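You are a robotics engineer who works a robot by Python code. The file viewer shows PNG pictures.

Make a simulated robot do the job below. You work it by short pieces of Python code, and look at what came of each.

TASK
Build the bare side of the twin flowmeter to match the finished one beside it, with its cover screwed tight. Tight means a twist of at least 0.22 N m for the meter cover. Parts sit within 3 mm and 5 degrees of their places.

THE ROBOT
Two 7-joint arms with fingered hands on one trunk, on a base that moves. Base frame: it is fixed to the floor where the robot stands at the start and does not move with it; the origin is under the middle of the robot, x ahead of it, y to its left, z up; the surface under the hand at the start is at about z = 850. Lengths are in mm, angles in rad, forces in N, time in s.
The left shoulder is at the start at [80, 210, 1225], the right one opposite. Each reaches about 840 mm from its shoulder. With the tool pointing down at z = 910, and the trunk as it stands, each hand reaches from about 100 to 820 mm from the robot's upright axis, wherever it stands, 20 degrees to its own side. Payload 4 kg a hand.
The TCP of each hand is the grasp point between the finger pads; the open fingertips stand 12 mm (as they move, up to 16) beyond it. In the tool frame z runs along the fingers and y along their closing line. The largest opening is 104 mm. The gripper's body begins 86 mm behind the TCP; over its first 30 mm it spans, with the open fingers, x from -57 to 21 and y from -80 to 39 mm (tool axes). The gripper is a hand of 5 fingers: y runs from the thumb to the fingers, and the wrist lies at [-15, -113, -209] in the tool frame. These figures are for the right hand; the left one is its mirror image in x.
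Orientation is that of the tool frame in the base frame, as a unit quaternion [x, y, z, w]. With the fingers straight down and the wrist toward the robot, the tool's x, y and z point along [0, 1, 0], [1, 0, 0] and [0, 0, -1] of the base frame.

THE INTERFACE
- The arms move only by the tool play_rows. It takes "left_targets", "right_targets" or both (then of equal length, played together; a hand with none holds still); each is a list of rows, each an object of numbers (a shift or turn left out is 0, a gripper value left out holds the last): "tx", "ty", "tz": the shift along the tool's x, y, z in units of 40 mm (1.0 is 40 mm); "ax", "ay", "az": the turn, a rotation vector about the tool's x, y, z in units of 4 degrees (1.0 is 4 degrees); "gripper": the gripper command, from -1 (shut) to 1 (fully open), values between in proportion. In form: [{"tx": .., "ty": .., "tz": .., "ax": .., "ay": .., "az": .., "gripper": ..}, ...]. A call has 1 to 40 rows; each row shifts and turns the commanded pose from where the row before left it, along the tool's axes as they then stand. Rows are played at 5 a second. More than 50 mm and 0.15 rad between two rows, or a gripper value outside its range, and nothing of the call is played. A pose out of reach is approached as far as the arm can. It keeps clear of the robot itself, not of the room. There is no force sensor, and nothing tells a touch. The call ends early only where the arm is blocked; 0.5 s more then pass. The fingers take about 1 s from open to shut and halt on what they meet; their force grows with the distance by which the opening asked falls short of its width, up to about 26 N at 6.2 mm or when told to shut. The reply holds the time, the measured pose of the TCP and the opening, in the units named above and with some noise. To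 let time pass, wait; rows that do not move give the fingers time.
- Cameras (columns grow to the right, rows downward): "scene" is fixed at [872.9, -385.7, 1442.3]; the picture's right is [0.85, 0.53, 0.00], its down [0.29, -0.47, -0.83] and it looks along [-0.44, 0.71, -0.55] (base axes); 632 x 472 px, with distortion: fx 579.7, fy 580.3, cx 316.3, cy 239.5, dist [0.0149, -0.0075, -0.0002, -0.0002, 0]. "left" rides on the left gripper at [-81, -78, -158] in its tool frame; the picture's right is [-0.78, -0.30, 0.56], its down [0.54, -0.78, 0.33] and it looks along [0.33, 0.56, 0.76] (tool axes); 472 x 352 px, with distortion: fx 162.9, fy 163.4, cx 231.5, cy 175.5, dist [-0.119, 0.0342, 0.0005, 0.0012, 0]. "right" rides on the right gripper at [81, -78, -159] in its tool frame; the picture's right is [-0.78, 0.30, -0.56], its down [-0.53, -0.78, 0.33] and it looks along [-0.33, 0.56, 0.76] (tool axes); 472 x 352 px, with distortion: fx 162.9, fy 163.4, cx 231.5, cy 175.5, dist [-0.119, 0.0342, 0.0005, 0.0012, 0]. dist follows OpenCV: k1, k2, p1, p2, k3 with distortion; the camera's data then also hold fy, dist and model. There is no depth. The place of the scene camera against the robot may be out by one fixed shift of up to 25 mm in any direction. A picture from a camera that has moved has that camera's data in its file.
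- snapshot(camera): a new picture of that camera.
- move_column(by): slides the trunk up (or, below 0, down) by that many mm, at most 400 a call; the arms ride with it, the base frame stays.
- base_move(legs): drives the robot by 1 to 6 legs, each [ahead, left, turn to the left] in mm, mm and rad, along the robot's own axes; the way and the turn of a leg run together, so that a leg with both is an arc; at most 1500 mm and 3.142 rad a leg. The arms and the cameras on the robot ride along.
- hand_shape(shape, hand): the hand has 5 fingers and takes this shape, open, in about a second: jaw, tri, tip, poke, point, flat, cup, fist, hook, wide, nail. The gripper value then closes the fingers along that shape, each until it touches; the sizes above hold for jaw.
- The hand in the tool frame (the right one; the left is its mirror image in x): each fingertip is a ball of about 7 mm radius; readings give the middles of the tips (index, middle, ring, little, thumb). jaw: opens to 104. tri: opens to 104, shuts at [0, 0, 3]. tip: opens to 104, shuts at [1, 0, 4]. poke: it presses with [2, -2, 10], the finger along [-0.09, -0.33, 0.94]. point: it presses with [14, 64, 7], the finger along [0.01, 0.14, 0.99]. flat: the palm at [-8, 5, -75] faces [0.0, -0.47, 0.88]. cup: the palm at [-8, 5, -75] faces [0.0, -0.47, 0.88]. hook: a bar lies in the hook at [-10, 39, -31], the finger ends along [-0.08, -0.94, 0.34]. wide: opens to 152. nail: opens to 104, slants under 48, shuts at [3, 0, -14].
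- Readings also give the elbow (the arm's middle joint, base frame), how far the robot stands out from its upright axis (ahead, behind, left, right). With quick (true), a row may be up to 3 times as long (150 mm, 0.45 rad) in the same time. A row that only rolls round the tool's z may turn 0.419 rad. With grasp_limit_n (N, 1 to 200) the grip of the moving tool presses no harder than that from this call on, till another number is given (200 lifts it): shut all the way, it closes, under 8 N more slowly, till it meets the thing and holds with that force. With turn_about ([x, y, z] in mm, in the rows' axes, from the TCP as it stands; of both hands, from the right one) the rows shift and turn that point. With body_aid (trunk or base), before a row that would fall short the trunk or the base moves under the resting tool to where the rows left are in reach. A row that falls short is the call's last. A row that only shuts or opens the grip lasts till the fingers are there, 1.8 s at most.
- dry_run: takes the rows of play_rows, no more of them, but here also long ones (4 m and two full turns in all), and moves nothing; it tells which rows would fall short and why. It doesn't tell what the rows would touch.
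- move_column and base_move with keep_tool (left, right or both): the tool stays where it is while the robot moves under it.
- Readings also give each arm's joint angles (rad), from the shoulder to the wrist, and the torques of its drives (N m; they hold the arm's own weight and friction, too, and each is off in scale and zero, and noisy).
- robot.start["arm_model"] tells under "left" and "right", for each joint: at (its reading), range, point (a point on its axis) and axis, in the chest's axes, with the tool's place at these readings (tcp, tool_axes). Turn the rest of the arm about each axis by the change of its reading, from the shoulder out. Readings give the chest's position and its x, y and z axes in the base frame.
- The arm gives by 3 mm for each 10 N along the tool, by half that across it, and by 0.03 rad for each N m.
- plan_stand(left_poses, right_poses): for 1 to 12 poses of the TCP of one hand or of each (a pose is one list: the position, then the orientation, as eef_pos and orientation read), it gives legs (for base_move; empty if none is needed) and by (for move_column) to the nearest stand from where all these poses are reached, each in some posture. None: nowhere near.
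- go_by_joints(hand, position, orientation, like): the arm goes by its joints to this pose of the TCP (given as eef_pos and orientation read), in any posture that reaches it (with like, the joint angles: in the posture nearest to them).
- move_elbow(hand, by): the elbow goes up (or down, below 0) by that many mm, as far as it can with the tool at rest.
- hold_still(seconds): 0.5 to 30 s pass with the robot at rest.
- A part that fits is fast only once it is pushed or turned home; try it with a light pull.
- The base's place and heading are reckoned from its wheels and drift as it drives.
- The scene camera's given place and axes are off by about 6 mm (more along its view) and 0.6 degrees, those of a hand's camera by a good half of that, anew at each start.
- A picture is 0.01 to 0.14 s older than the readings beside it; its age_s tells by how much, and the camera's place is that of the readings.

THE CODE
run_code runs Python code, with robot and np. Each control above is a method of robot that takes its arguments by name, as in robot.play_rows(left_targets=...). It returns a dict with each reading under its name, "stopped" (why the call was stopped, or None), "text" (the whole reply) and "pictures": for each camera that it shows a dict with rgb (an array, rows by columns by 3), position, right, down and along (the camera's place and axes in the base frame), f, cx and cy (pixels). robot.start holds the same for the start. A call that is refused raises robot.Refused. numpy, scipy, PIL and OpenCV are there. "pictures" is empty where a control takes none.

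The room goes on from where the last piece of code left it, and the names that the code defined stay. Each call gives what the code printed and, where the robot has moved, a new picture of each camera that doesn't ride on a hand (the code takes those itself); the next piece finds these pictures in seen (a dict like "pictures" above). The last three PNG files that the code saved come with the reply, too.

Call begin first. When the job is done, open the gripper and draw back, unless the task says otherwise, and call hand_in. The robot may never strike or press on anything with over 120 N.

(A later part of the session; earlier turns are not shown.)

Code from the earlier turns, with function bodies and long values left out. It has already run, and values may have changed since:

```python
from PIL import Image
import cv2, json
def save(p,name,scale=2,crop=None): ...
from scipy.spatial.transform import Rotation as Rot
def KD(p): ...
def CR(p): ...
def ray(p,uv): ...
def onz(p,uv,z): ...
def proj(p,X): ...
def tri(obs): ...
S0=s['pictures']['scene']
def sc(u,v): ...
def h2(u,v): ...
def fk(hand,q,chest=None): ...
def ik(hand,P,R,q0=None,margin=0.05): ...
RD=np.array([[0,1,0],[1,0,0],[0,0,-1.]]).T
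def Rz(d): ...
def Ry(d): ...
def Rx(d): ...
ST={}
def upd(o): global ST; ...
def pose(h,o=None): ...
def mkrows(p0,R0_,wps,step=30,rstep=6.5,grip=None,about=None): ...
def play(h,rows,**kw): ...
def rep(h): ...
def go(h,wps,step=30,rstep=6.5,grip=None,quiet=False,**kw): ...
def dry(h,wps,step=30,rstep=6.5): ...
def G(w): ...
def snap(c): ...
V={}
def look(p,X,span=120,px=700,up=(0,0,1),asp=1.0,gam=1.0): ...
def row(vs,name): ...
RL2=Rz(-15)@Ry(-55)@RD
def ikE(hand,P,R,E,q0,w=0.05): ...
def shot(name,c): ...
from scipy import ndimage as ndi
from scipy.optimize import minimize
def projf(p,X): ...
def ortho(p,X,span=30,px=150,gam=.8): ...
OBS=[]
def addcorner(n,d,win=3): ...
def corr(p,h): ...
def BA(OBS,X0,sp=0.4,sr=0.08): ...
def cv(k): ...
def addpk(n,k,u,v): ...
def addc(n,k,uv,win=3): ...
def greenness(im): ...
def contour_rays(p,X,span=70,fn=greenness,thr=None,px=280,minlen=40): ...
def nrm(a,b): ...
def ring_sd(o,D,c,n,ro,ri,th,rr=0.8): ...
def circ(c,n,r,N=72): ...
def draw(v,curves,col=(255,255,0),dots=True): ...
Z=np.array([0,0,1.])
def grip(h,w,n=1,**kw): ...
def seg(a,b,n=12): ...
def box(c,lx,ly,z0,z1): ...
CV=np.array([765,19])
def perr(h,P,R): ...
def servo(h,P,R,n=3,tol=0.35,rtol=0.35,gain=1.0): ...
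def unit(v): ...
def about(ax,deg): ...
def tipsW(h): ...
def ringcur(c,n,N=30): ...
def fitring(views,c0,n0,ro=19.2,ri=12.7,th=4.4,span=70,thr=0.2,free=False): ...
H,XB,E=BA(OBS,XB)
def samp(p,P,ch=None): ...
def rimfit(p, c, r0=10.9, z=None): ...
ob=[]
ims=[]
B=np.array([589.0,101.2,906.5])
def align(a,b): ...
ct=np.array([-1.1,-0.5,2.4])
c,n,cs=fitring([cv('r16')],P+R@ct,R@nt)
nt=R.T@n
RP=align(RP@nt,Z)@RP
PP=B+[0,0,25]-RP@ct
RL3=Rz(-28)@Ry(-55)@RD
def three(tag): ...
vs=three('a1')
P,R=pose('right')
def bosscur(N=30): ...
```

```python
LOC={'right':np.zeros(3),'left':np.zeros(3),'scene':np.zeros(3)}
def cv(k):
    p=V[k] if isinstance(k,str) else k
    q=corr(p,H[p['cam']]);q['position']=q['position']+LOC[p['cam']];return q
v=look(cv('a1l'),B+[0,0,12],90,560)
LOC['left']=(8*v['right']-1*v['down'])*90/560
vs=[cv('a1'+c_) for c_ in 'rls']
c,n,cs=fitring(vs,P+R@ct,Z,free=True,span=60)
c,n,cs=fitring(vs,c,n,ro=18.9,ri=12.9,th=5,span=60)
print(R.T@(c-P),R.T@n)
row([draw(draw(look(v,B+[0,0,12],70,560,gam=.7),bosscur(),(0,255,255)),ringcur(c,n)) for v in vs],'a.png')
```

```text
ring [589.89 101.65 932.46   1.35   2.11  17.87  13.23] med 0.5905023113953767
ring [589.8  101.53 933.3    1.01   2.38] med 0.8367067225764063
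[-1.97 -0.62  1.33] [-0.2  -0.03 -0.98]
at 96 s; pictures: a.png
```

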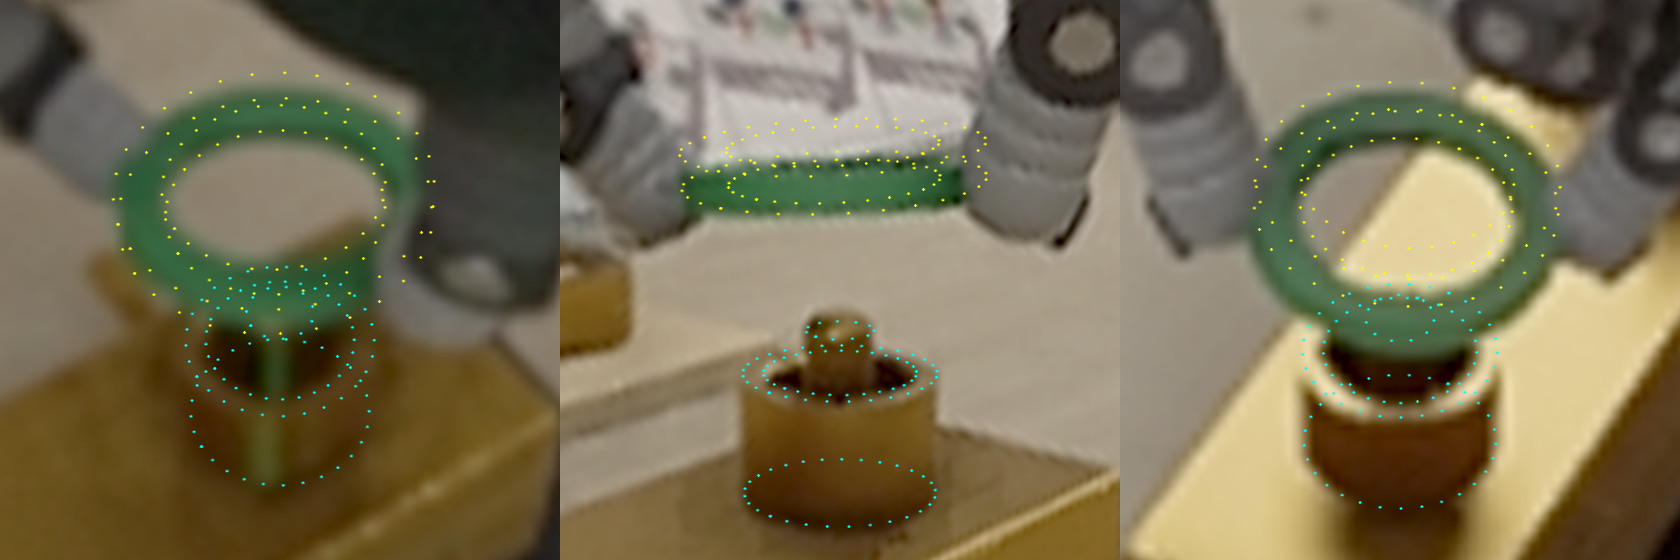

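```python
def poly(v,Pts,sh):
    m=np.zeros(sh,np.uint8);q=projf(v,Pts).astype(np.float32);h=cv2.convexHull(q)[:,0]
    cv2.fillConvexPoly(m,np.round(h*16).astype(np.int32),255,cv2.LINE_AA,4);return m.astype(np.float32)/255
def rend_ring(v,c,n,ro,ri,th):
    sh=v['rgb'].shape[:2]
    o=poly(v,np.vstack([circ(c+s_*n*th/2,n,ro,48) for s_ in(1,-1)]),sh)
    i=np.minimum(poly(v,circ(c+n*th/2,n,ri,48),sh),poly(v,circ(c-n*th/2,n,ri,48),sh))
    return o*(1-i)
def fitring2(views,c0,n0,dims=(18.7,13.1,4.6),free=False,span=56,px=280,tips=None,only=None):
    D=[]
    for p in views:
        v=look(p,c0,span,px);g=ndi.gaussian_filter(greenness(v['rgb']),1)
        hi=np.percentile(g,93);lo=np.percentile(g,30);m=np.clip(((g-lo)/(hi-lo)-.5)*2.2+.5,0,1)
        w=np.ones_like(m)
        if tips is not None:
            for t_,t2 in tips:
                for s_ in np.linspace(0,1,8):
                    q=projf(v,t_+s_*(t2-t_));cv2.circle(w,(int(q[0]),int(q[1])),int((9+3*s_)*px/span),0,-1)
        D.append((v,m,w))
    a0=np.degrees(np.arctan(n0[0]/n0[2]));b0=np.degrees(np.arctan(n0[1]/n0[2]))
    def f(x):
        d=x[5:8] if free else dims
        return np.concatenate([((ndi.gaussian_filter(rend_ring(v,x[:3],nrm(*x[3:5]),*d),2)-m)*w)[::2,::2].ravel() for v,m,w in D])
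    x=np.array([*c0,a0,b0]+(list(dims) if free else []),float);st=np.array([.25,.25,.25,1,1,.2,.2,.3])[:len(x)]
    for it in range(14):
        r=f(x);J=np.array([(f(x+np.eye(len(x))[i]*st[i])-f(x-np.eye(len(x))[i]*st[i]))/2 for i in range(len(x))]).T
        dx=-np.linalg.lstsq(J,r,rcond=None)[0];x=x+np.clip(dx*1.3,-5,5)*st
        if np.abs(dx).max()<.05: break
    print('ring',x,'rms',np.sqrt((r**2).mean()).round(3),it)
    return x[:3],nrm(*x[3:5])
def ftips(h='right'):
    P,R=pose(h);T=tipsW(h);return [(T[0],T[0]+R@[0,18,-18]),(T[4],T[4]+R@[0,-8,-40])]
c,n=fitring2(vs,np.array([589.8,102,931]),nrm(4,-5),free=True,tips=ftips())
print(R.T@(c-P),R.T@n)
row([draw(draw(look(v,B+[0,0,12],70,560,gam=.7),bosscur(),(0,255,255)),ringcur(c,n)) for v in vs],'a.png')
```

```text
ring [590.83  99.76 930.49   6.17  -4.09  18.65  14.84   5.51] rms 0.083 6
[-3.33 -0.39  4.52] [-0.34 -0.01 -0.94]
at 96 s; pictures: a.png
```

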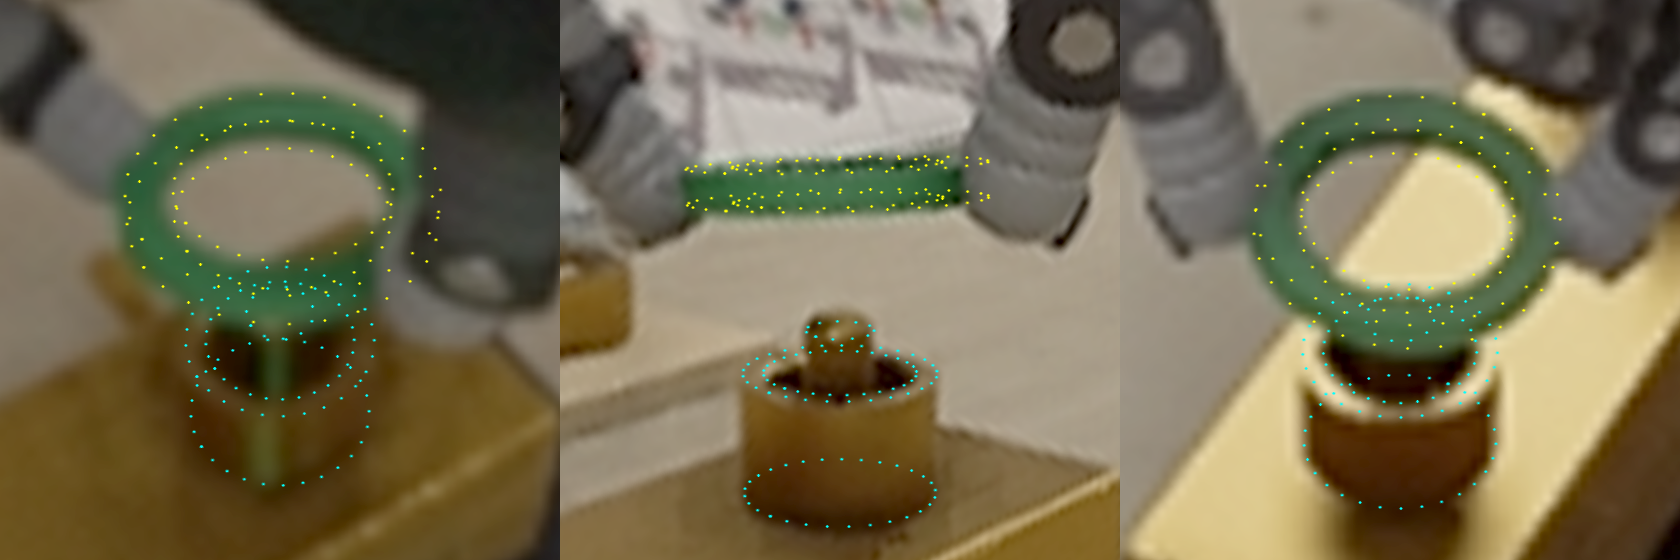

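```python
def moveobj(h,c,n,ct_,step=4,rstep=2,nt_=Z,yaw=0):
    P,R=pose(h);dR=Rz(yaw)@align(n,nt_);R2=dR@R;P2=np.array(ct_)+dR@(P-c)
    go(h,[(P2,R2)],step=step,rstep=rstep);return P2,R2
def ringcur(c,n,N=30): return [circ(c+s_*n*2.4,n,r_,N) for s_ in(1,-1) for r_ in (18.6,13.8)]
moveobj('right',c,n,B+[0,0,7.5])
vs=three('a2')
c,n=fitring2(vs[1:],B+[0,0,7.5],Z,dims=(18.65,14.6,5.4),tips=ftips())
row([draw(draw(look(v,B+[0,0,3],70,560,gam=.7),bosscur(),(0,255,255)),ringcur(c,n)) for v in vs],'a.png')
```

```text
right t 97.6 pos [587.2 105.5 916.1] eul [-19.63   0.9   29.11] w 32.5 q [0.714, 0.862, -1.471, 1.883, 0.335, -1.419, 0.379] elb [329.3, -153.2, 1030.4]
ring [587.85 101.18 914.01   1.13   1.78] rms 0.116 4
at 98 s; pictures: scene, a.png
```

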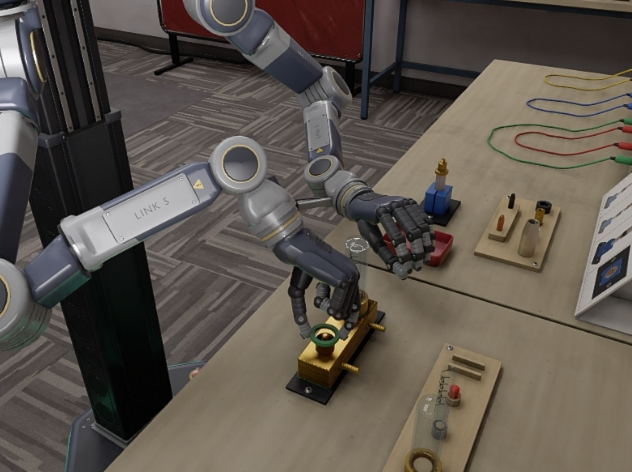

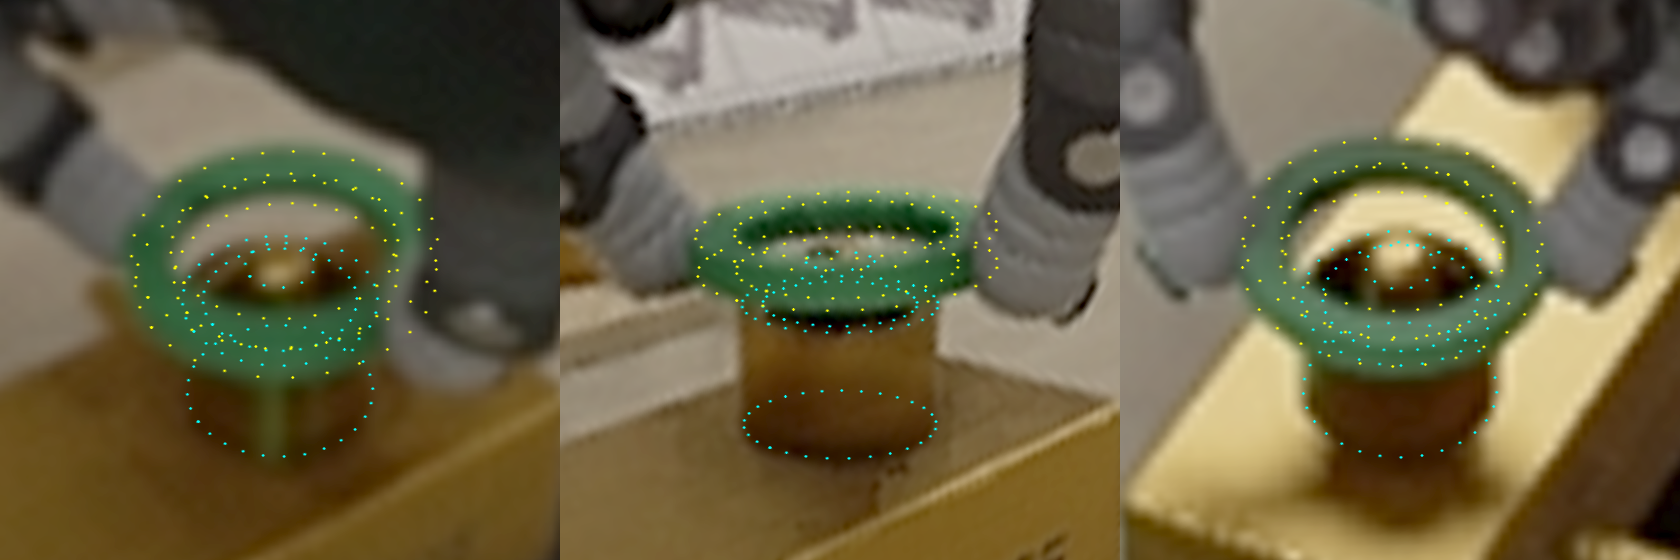

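```python
def nudge(h,d,step=3,**kw):
    P,R=pose(h);return go(h,[(P+np.array(d,float),R)],step=step,**kw)
nudge('right',[0.9,0.1,-4],step=2)
vs=three('a3')
c,n=fitring2(vs[1:],B+[0,0,3.5],Z,dims=(18.65,14.6,5.4),tips=ftips())
row([draw(draw(look(v,B+[0,0,3],70,560,gam=.7),bosscur(),(0,255,255)),ringcur(c,n)) for v in vs],'a.png')
```

```text
right t 99.1 pos [587.5 104.9 912.6] eul [-19.63   0.9   29.11] w 31.9 q [0.717, 0.855, -1.478, 1.873, 0.326, -1.405, 0.377] elb [328.1, -153.1, 1025.5]
ring [588.84 101.54 909.39   0.59   0.84] rms 0.139 3
at 100 s; pictures: scene, a.png
```

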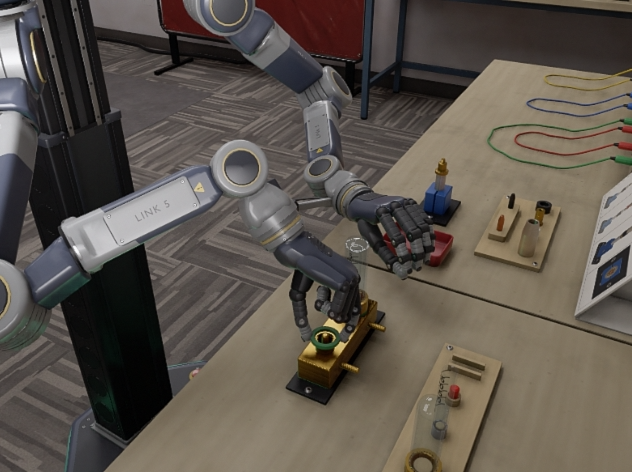

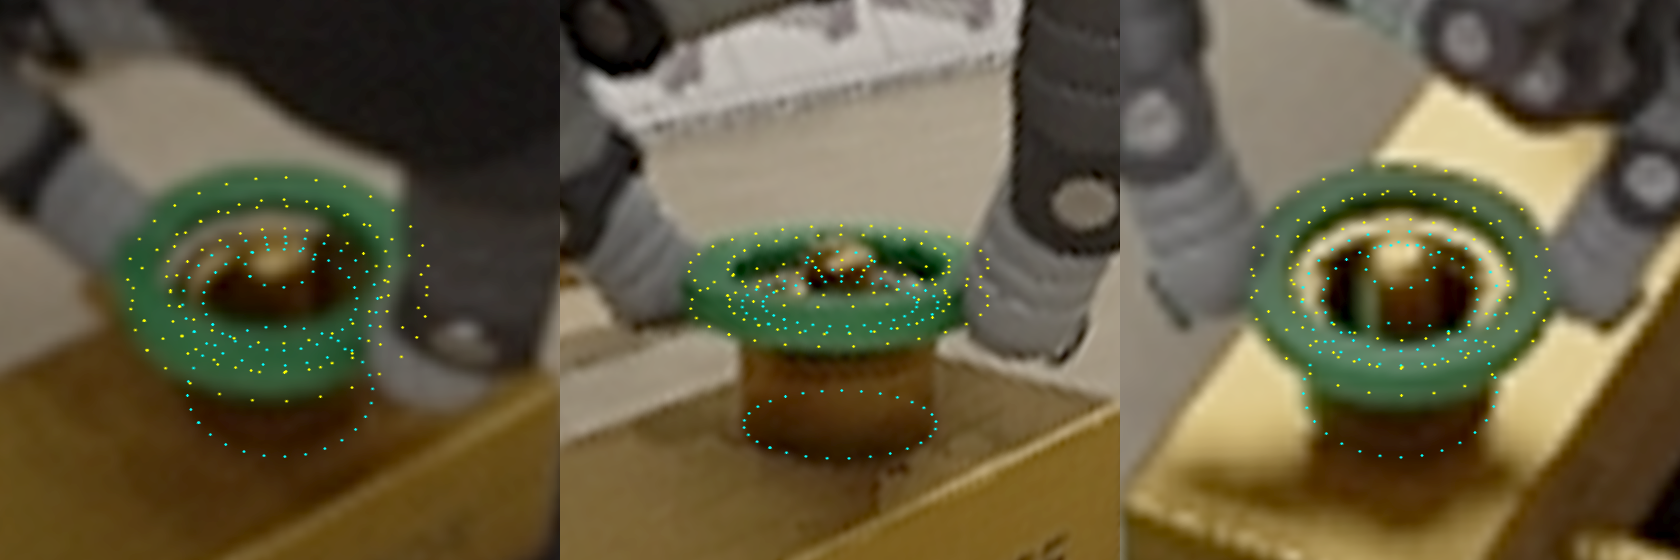

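```python
nudge('right',[0.1,-0.2,-10.5],step=1.5)
vs=three('a4')
c,n=fitring2(vs[1:],B+[0,0,-7.5],Z,dims=(18.65,14.6,5.4),tips=ftips())
row([draw(look(v,B+[0,0,-3],70,560,gam=.7),bosscur()[:1],(0,255,255)) for v in vs],'a.png')
```

```text
right t 101.4 pos [587.5 105.8 902.7] eul [-19.63   0.9   29.11] w 31.5 q [0.73, 0.834, -1.499, 1.859, 0.305, -1.379, 0.375] elb [324.2, -151.6, 1022.7]
ring [588.64 101.33 898.71   2.62  -0.58] rms 0.258 13
at 102 s; pictures: scene, a.png
```

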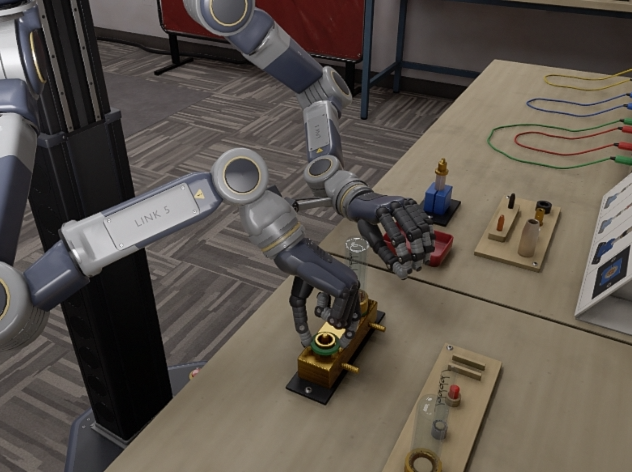

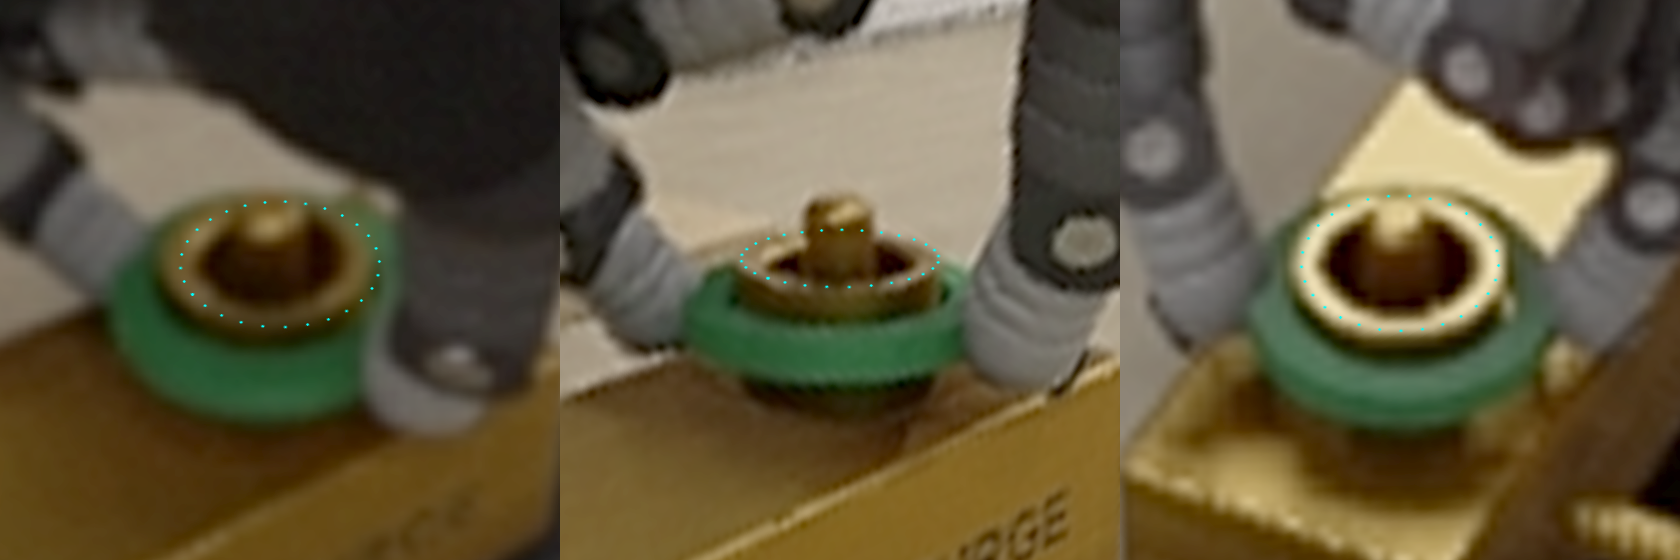

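```python
grip('right',48,3)
vs0=three('a5')
nudge('right',[0,0,30],step=8)
P,R=pose('right')
go('right',[(P+[10,-20,70],R),((660,60,1040),Rz(10)@RD)],step=20,rstep=4)
vs=three('a6')
row([look(vs0[1],B+[0,0,-8],70,420,gam=.7),look(vs[1],B+[0,0,-8],70,420,gam=.7),look(vs[2],B+[0,0,-8],70,420,gam=.7),look(vs[0],B+[0,0,-8],70,420,gam=.7)],'a.png')
row([look(vs[1],(585,150,915),190,800,asp=1.5,gam=.7)],'b.png')
```

```text
right t 105.3 pos [587.9 104.5 932.7] eul [-19.63   0.9   29.11] w 48.5 q [0.695, 0.885, -1.422, 1.899, 0.367, -1.459, 0.365] elb [335.6, -153.2, 1033.5]
right t 108.1 pos [ 659.5   60.6 1040.3] eul [-0.09 -0.07  9.82] w 48.5 q [0.606, 1.101, -0.962, 1.653, 0.724, -1.581, 0.473] elb [378.7, -154.7, 1080.2]
at 109 s; pictures: scene, a.png, b.png
```

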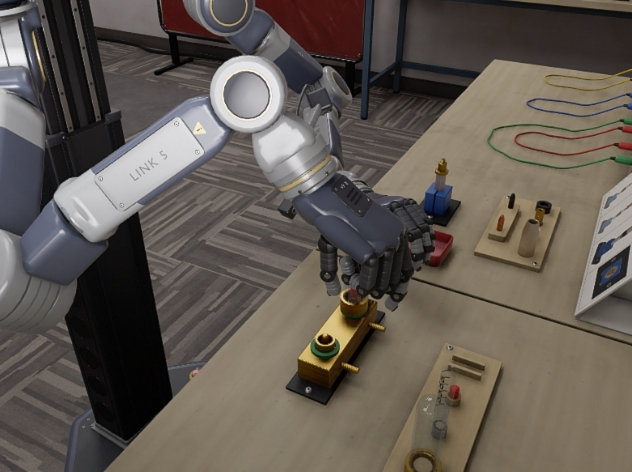

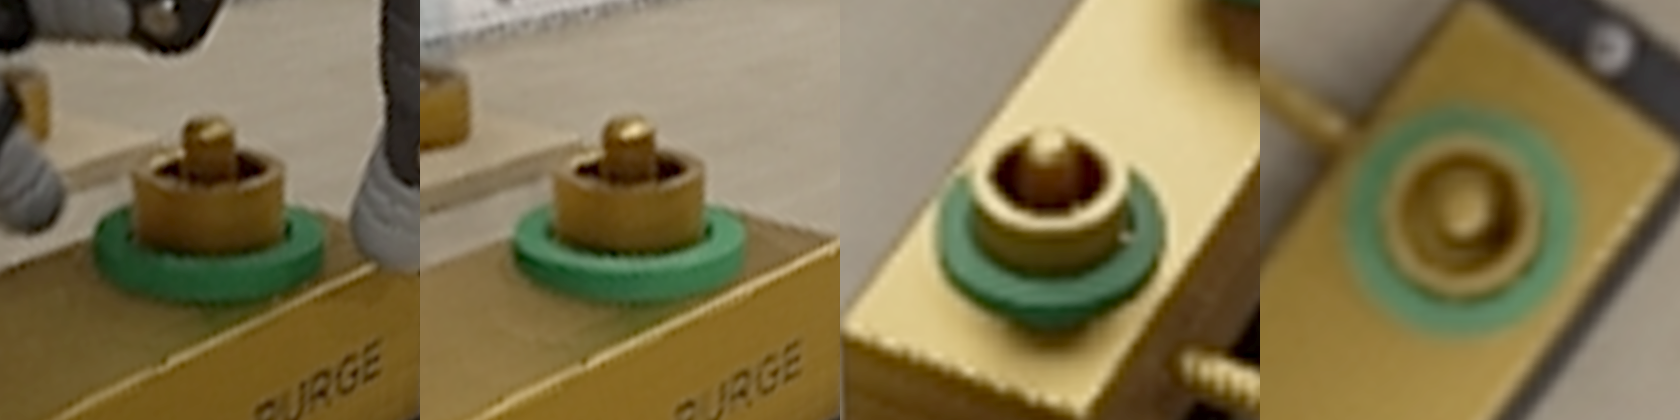

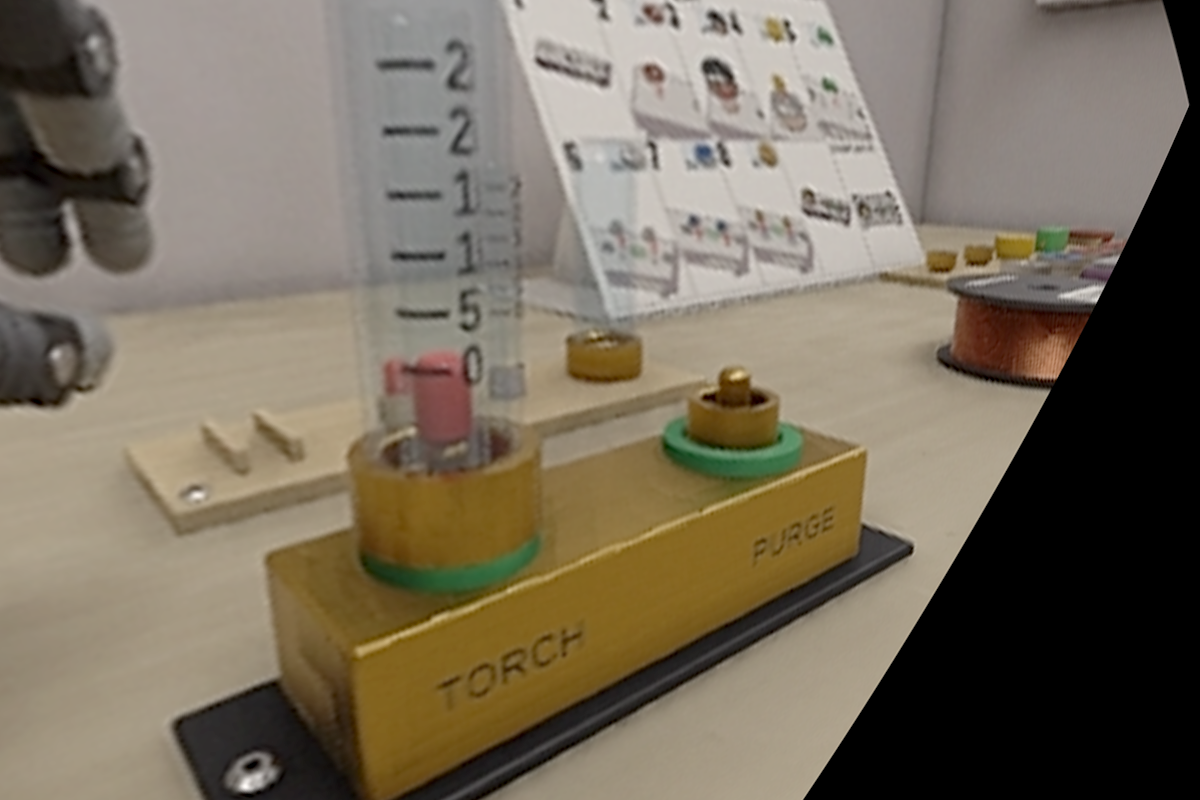

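```python
ks=['r3','r4','r5','r6','r7','r10','r11','s0']
TB=np.array([760.8,79.5])
def cross(im):
    im=im.copy();h,w=im.shape[:2];cv2.drawMarker(im,(w//2,h//2),(255,255,0),cv2.MARKER_CROSS,10,1);return im
a=np.hstack([cross(ortho(cv(k),(*TB,872),40,220)) for k in ks])
b=np.hstack([cross(ortho(cv(k),(*TB,962),40,220)) for k in ks])
c_=np.hstack([cross(ortho(cv(k),(*CV,877),60,220)) for k in ks])
Image.fromarray(np.vstack([a,b,c_])).save('a.png')
F=np.array([B[0],B[1]])+90*np.array([-np.sin(np.radians(4.05)),np.cos(np.radians(4.05))]);print(F)
cur=[circ([*F,z],Z,r_,24) for z,r_ in[(890.5,18.6),(895.5,19.5),(912,19.5),(913,5),(929,5),(992,8),(999,15),(1008,3)]]
row([draw(look(cv(k),(*F,948),135,800,asp=.5,gam=.7),cur) for k in ('l2','a6l','r8','s0')],'b.png')
```

```text
[582.64 190.98]
at 109 s; pictures: a.png, b.png
```

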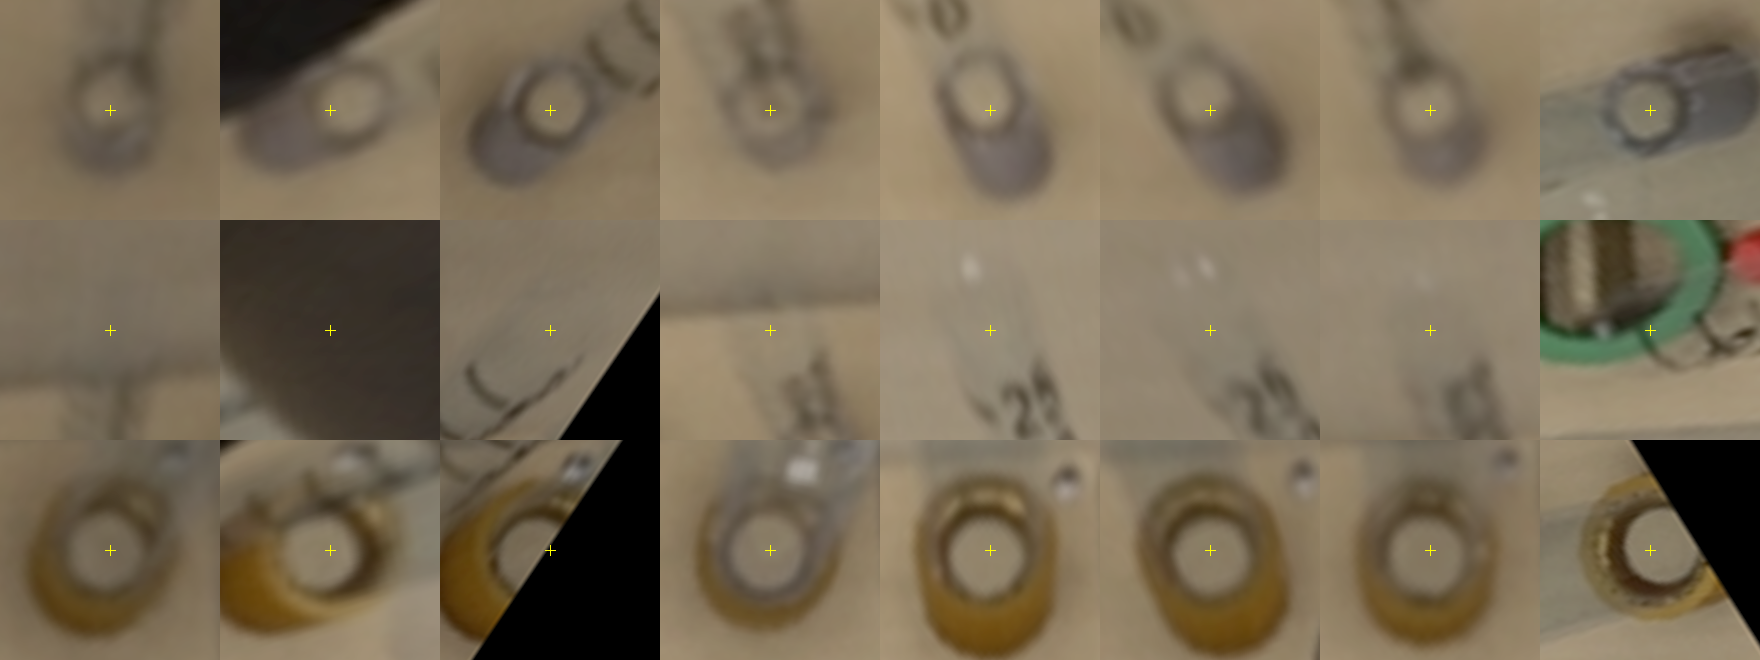

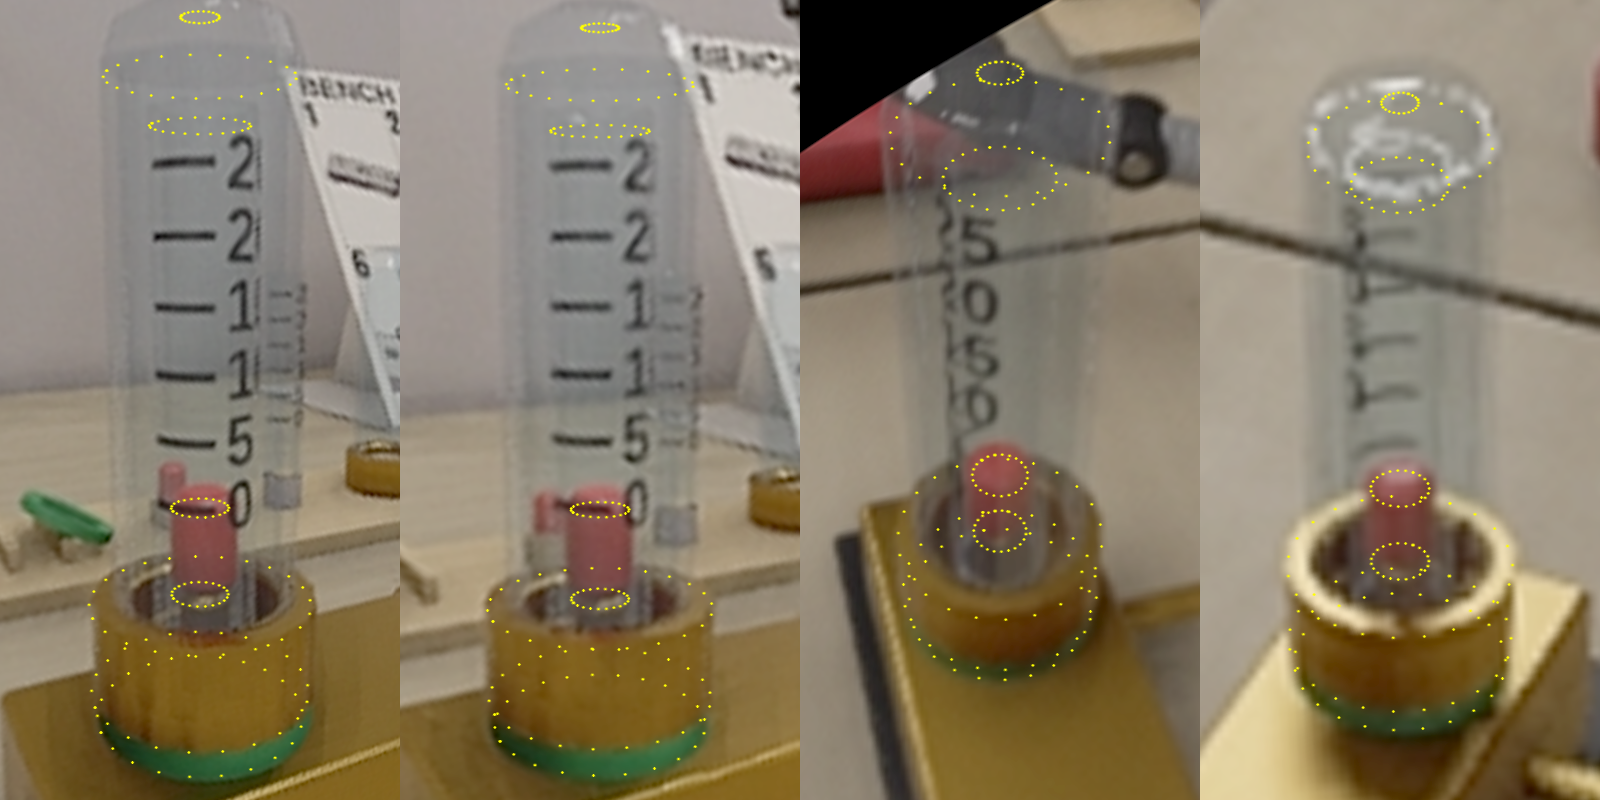

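```python
TB=np.array([761.3,79.3]);CV=np.array([765.5,19.3])
upd(robot.hand_shape(shape='tri',hand='right'));grip('right',40,grasp_limit_n=10)
RT=Rz(45)@RD
PT=np.array([*TB,955.5])-RT@np.array([0,1.5,0])
go('right',[(PT+[-20,0,90],RT),(PT+[0,0,35],RT)],step=20,rstep=5)
vs=three('b1');P,R=pose('right');print(P-PT,ST['right_fingertips'])
def cylcur(c,z0,z1,r,n=None,N=20,k=2): 
    return [circ([c[0],c[1],z],Z,r,N) for z in np.linspace(z0,z1,k)]
cur=cylcur(TB,860,874,8)+cylcur(TB,964,964,8,k=1)+[tipsW('right')[[0,1,4]]]
row([draw(look(v,(*TB,930),170,700,asp=.8,gam=.7),cur) for v in vs],'a.png')
```

```text
right t 113.9 pos [762.7  77.7 991.5] eul [ 0.11  0.04 45.33] w 39.3 q [0.394, 1.211, -0.86, 0.927, 1.136, -1.276, -0.501] elb [420.1, -109.1, 1104.5]
[ 2.36 -0.64 36.1 ] [[8.5, 27.7, 4.3], [-8.6, 26.7, 4.0], [-25.1, -7.0, -54.8], [-36.5, -7.5, -62.3], [0.1, -27.5, 2.7]]
at 114 s; pictures: scene, a.png
```

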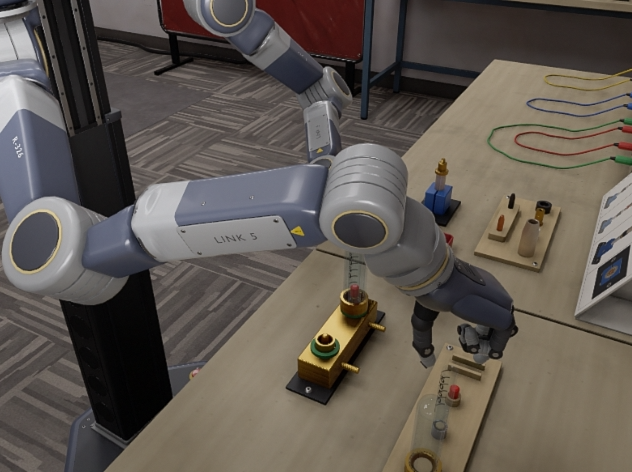

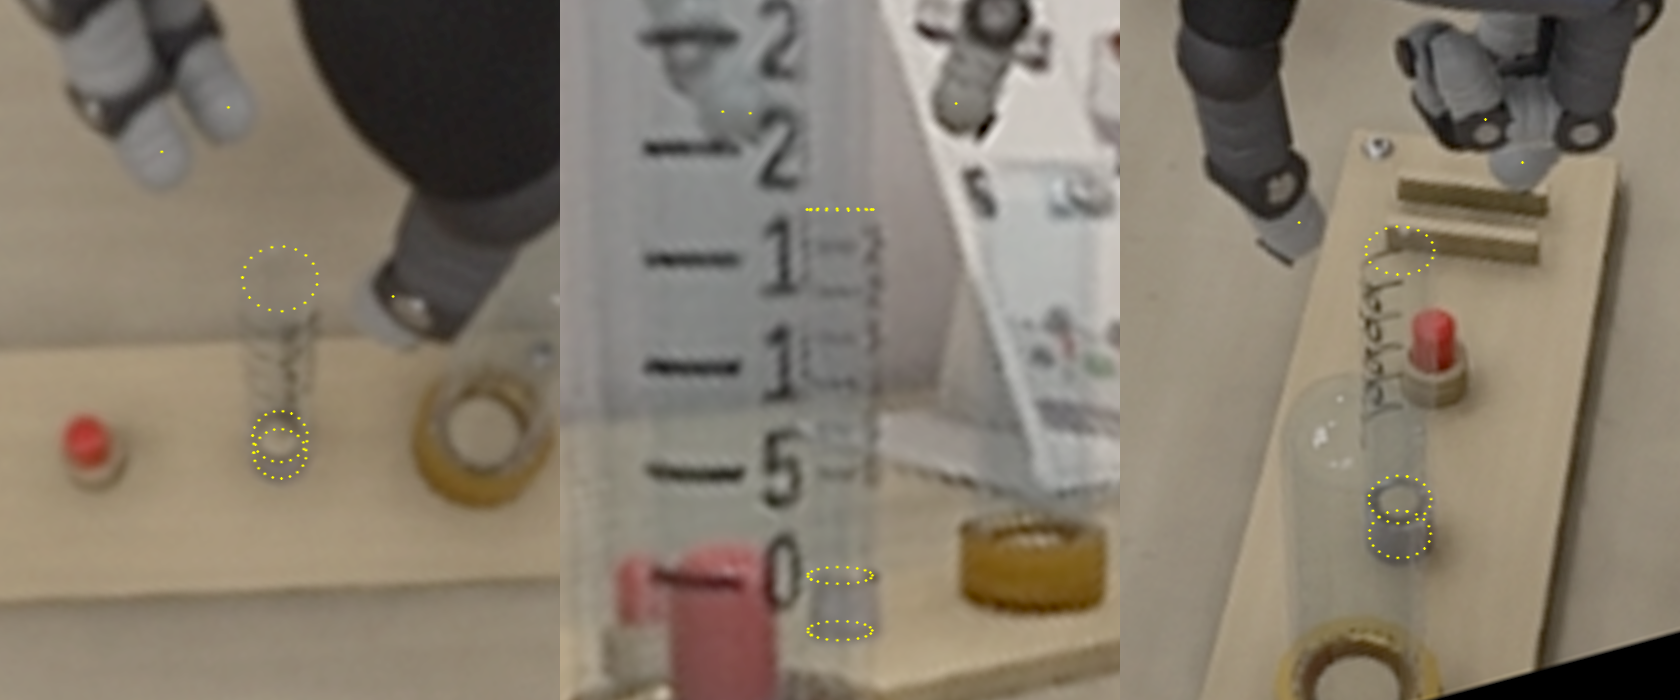

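```python
nudge('right',[-2.2,0.6,-37.5],step=8)
vs=three('b2');P,R=pose('right');print(P-PT,ST['right_fingertips'])
cur=cylcur(TB,860,874,8)+cylcur(TB,964,950,8,k=2)+[tipsW('right')[[0,1,4]]]
row([draw(look(v,(*TB,930),170,700,asp=.8,gam=.7),cur) for v in vs],'a.png')
```

```text
right t 116.0 pos [758.6  79.3 952.3] eul [ 0.11  0.04 45.33] w 39.3 q [0.407, 1.141, -0.895, 0.93, 1.124, -1.208, -0.525] elb [411.5, -107.1, 1089.3]
[-1.44  1.36 -2.9 ] [[8.5, 27.7, 4.3], [-8.6, 26.7, 4.0], [-25.1, -7.0, -54.8], [-36.5, -7.5, -62.3], [0.1, -27.5, 2.7]]
at 117 s; pictures: scene, a.png
```

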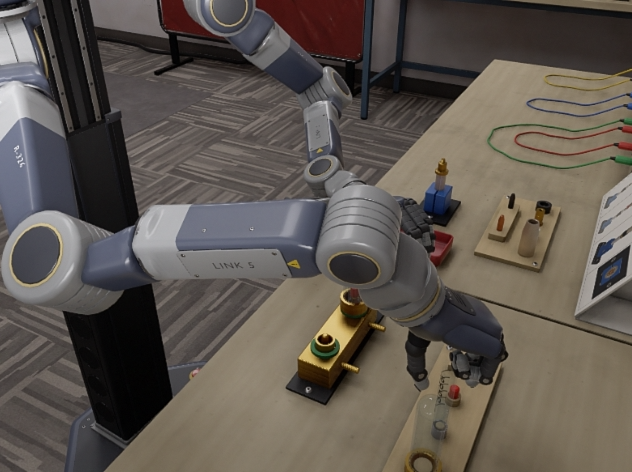

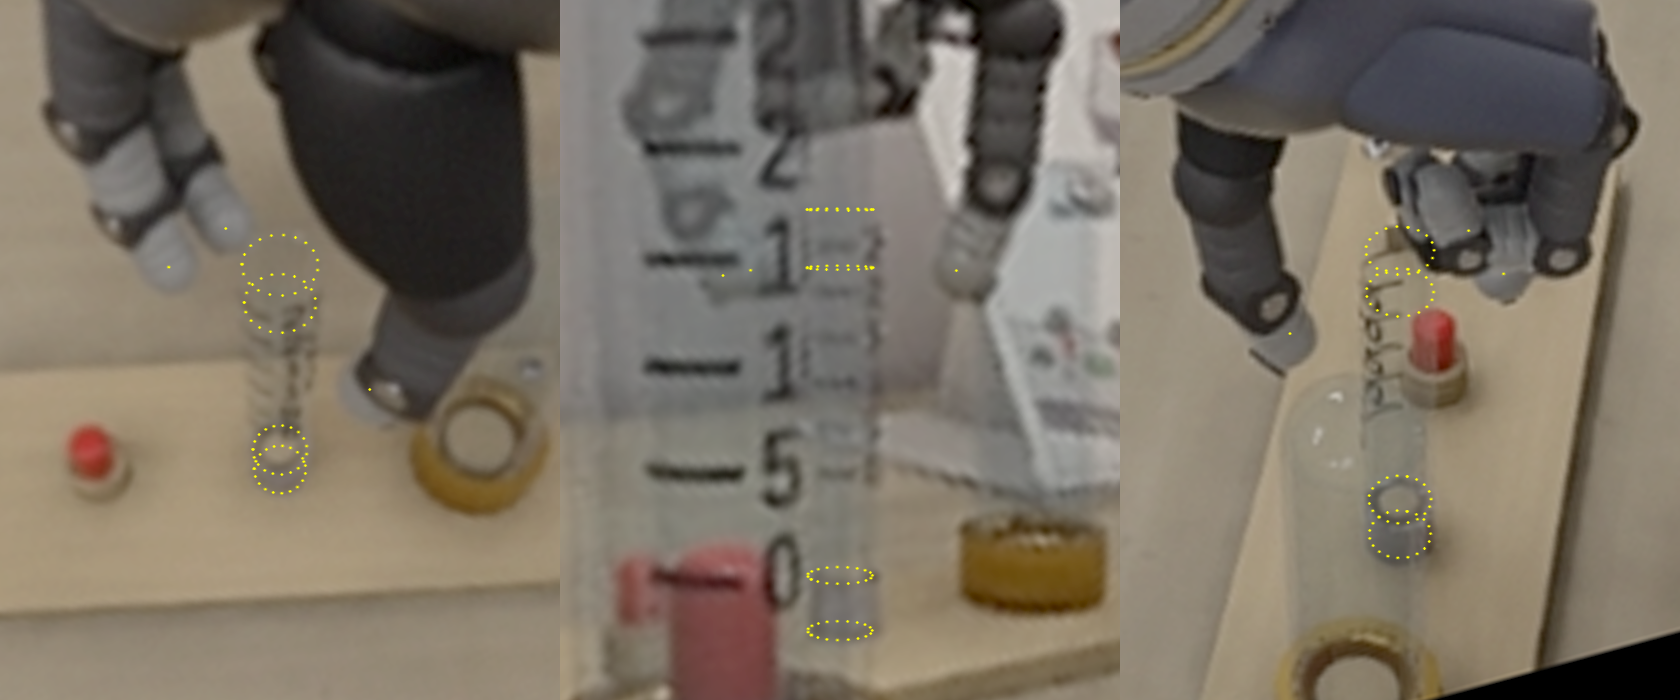

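```python
nudge('right',[1.0,-1.5,0.5])
grip('right',24,2);print(ST['right_width'],ST['right_fingertips'])
grip('right',None,5,grasp_limit_n=7);print(ST['right_width'],ST['right_fingertips'])
vs=three('b3');P,R=pose('right');print(P-PT)
cur=cylcur(TB,860,874,8)+cylcur(TB,964,950,8,k=2)+[tipsW('right')[[0,1,4]]]
row([draw(look(v,(*TB,920),140,700,asp=.8,gam=.7),cur) for v in vs],'a.png')
```

```text
right t 117.0 pos [758.8  78.9 952.4] eul [ 0.11  0.04 45.33] w 39.3 q [0.405, 1.143, -0.892, 0.923, 1.126, -1.208, -0.531] elb [412.2, -109.4, 1090.7]
22.7 [[8.9, 18.9, 4.6], [-8.6, 18.8, 3.8], [-24.8, -6.8, -55.6], [-36.5, -7.5, -62.3], [-0.3, -18.4, 3.0]]
9.6 [[8.8, 10.5, 4.4], [-8.5, 12.3, 3.9], [-25.1, -7.1, -64.3], [-36.1, -6.0, -69.5], [-0.2, -12.6, 2.5]]
[-1.44  0.76 -3.1 ]
at 121 s; pictures: scene, a.png
```

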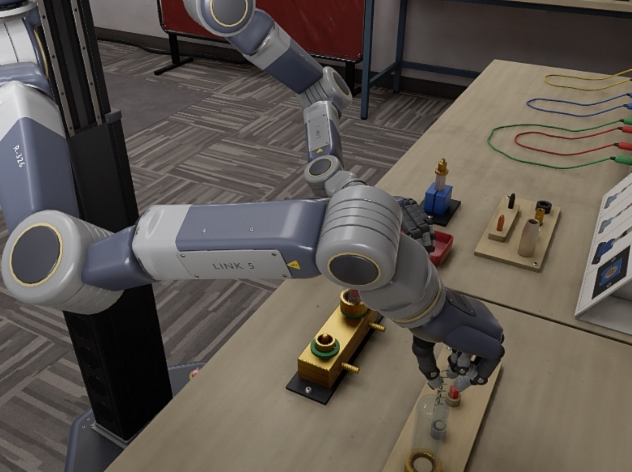

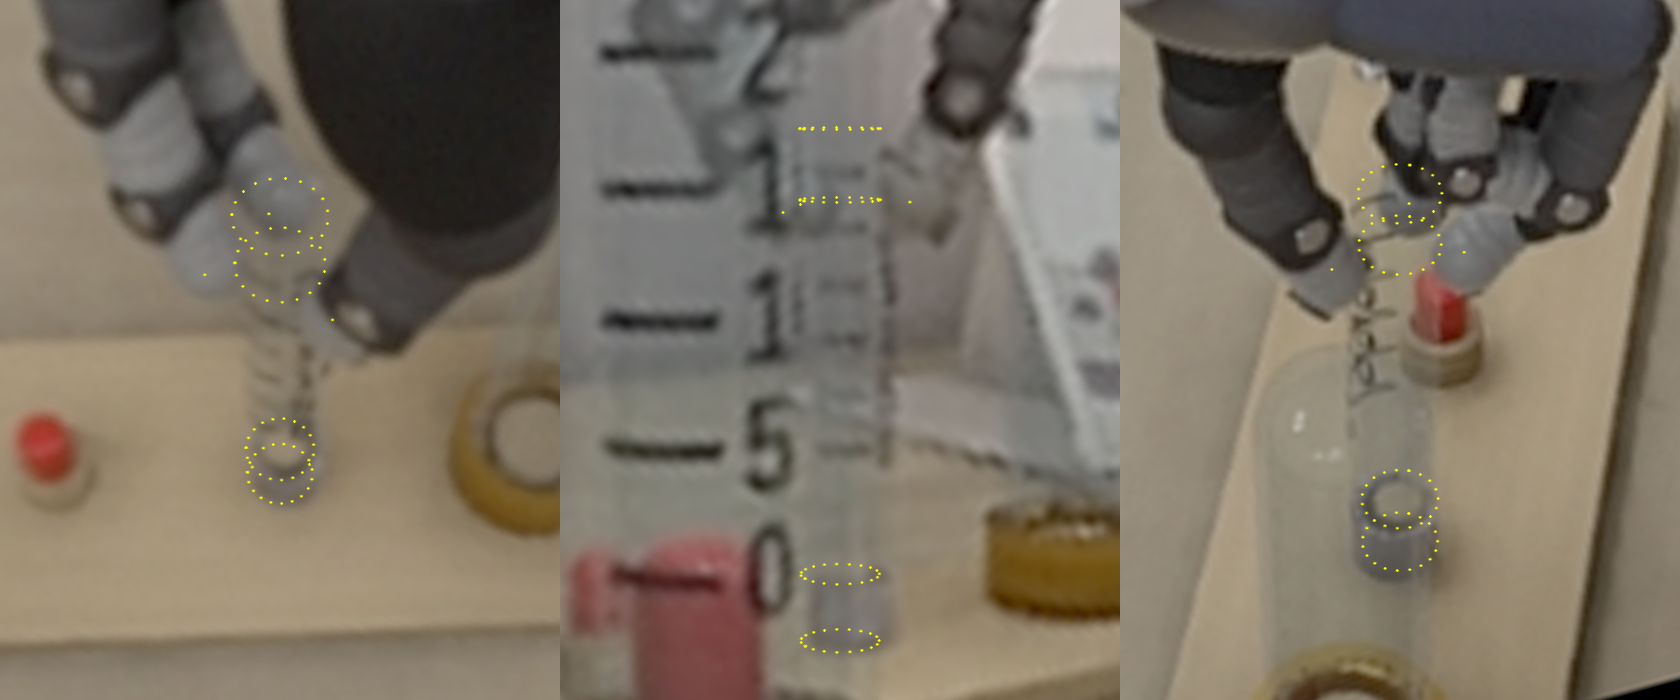

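```python
nudge('right',[0,0,24],step=3)
vs=three('b4');print(ST['right_width'])
im0=[look(v,(*TB,925),150,500,asp=.8,gam=.7) for v in vs]
nudge('right',[0,0,50],step=10)
P,R=pose('right')
go('right',[(np.array([B[0],B[1],P[2]])-RT@np.array([0,1.5,0]),RT)],step=15)
vs=three('b5');P,R=pose('right');print(ST['right_width'],ST['right_fingertips'])
row(im0,'a.png')
row([draw(look(v,B+[0,0,55],170,800,asp=.7,gam=.7),bosscur()[:3],(0,255,255)) for v in vs],'b.png')
```

```text
right t 122.8 pos [759.6  77.6 976.4] eul [ 0.11  0.04 45.33] w 9.6 q [0.403, 1.183, -0.876, 0.934, 1.133, -1.25, -0.51] elb [416.8, -111.0, 1100.8]
9.6
right t 124.8 pos [ 759.9   78.  1027.6] eul [ 0.11  0.04 45.33] w 9.6 q [0.403, 1.281, -0.866, 0.944, 1.173, -1.328, -0.459] elb [427.0, -115.0, 1126.9]
right t 127.7 pos [ 585.3   98.3 1027.5] eul [-0.17 -0.19 44.72] w 10.5 q [0.71, 0.997, -0.969, 1.801, 1.051, -1.548, -0.042] elb [347.1, -165.0, 1052.3]
10.6 [[9.6, 9.8, 4.0], [-9.0, 12.2, 3.3], [-24.6, -4.2, -66.0], [-37.0, -4.5, -72.0], [-0.4, -14.5, 3.2]]
at 128 s; pictures: scene, a.png, b.png
```

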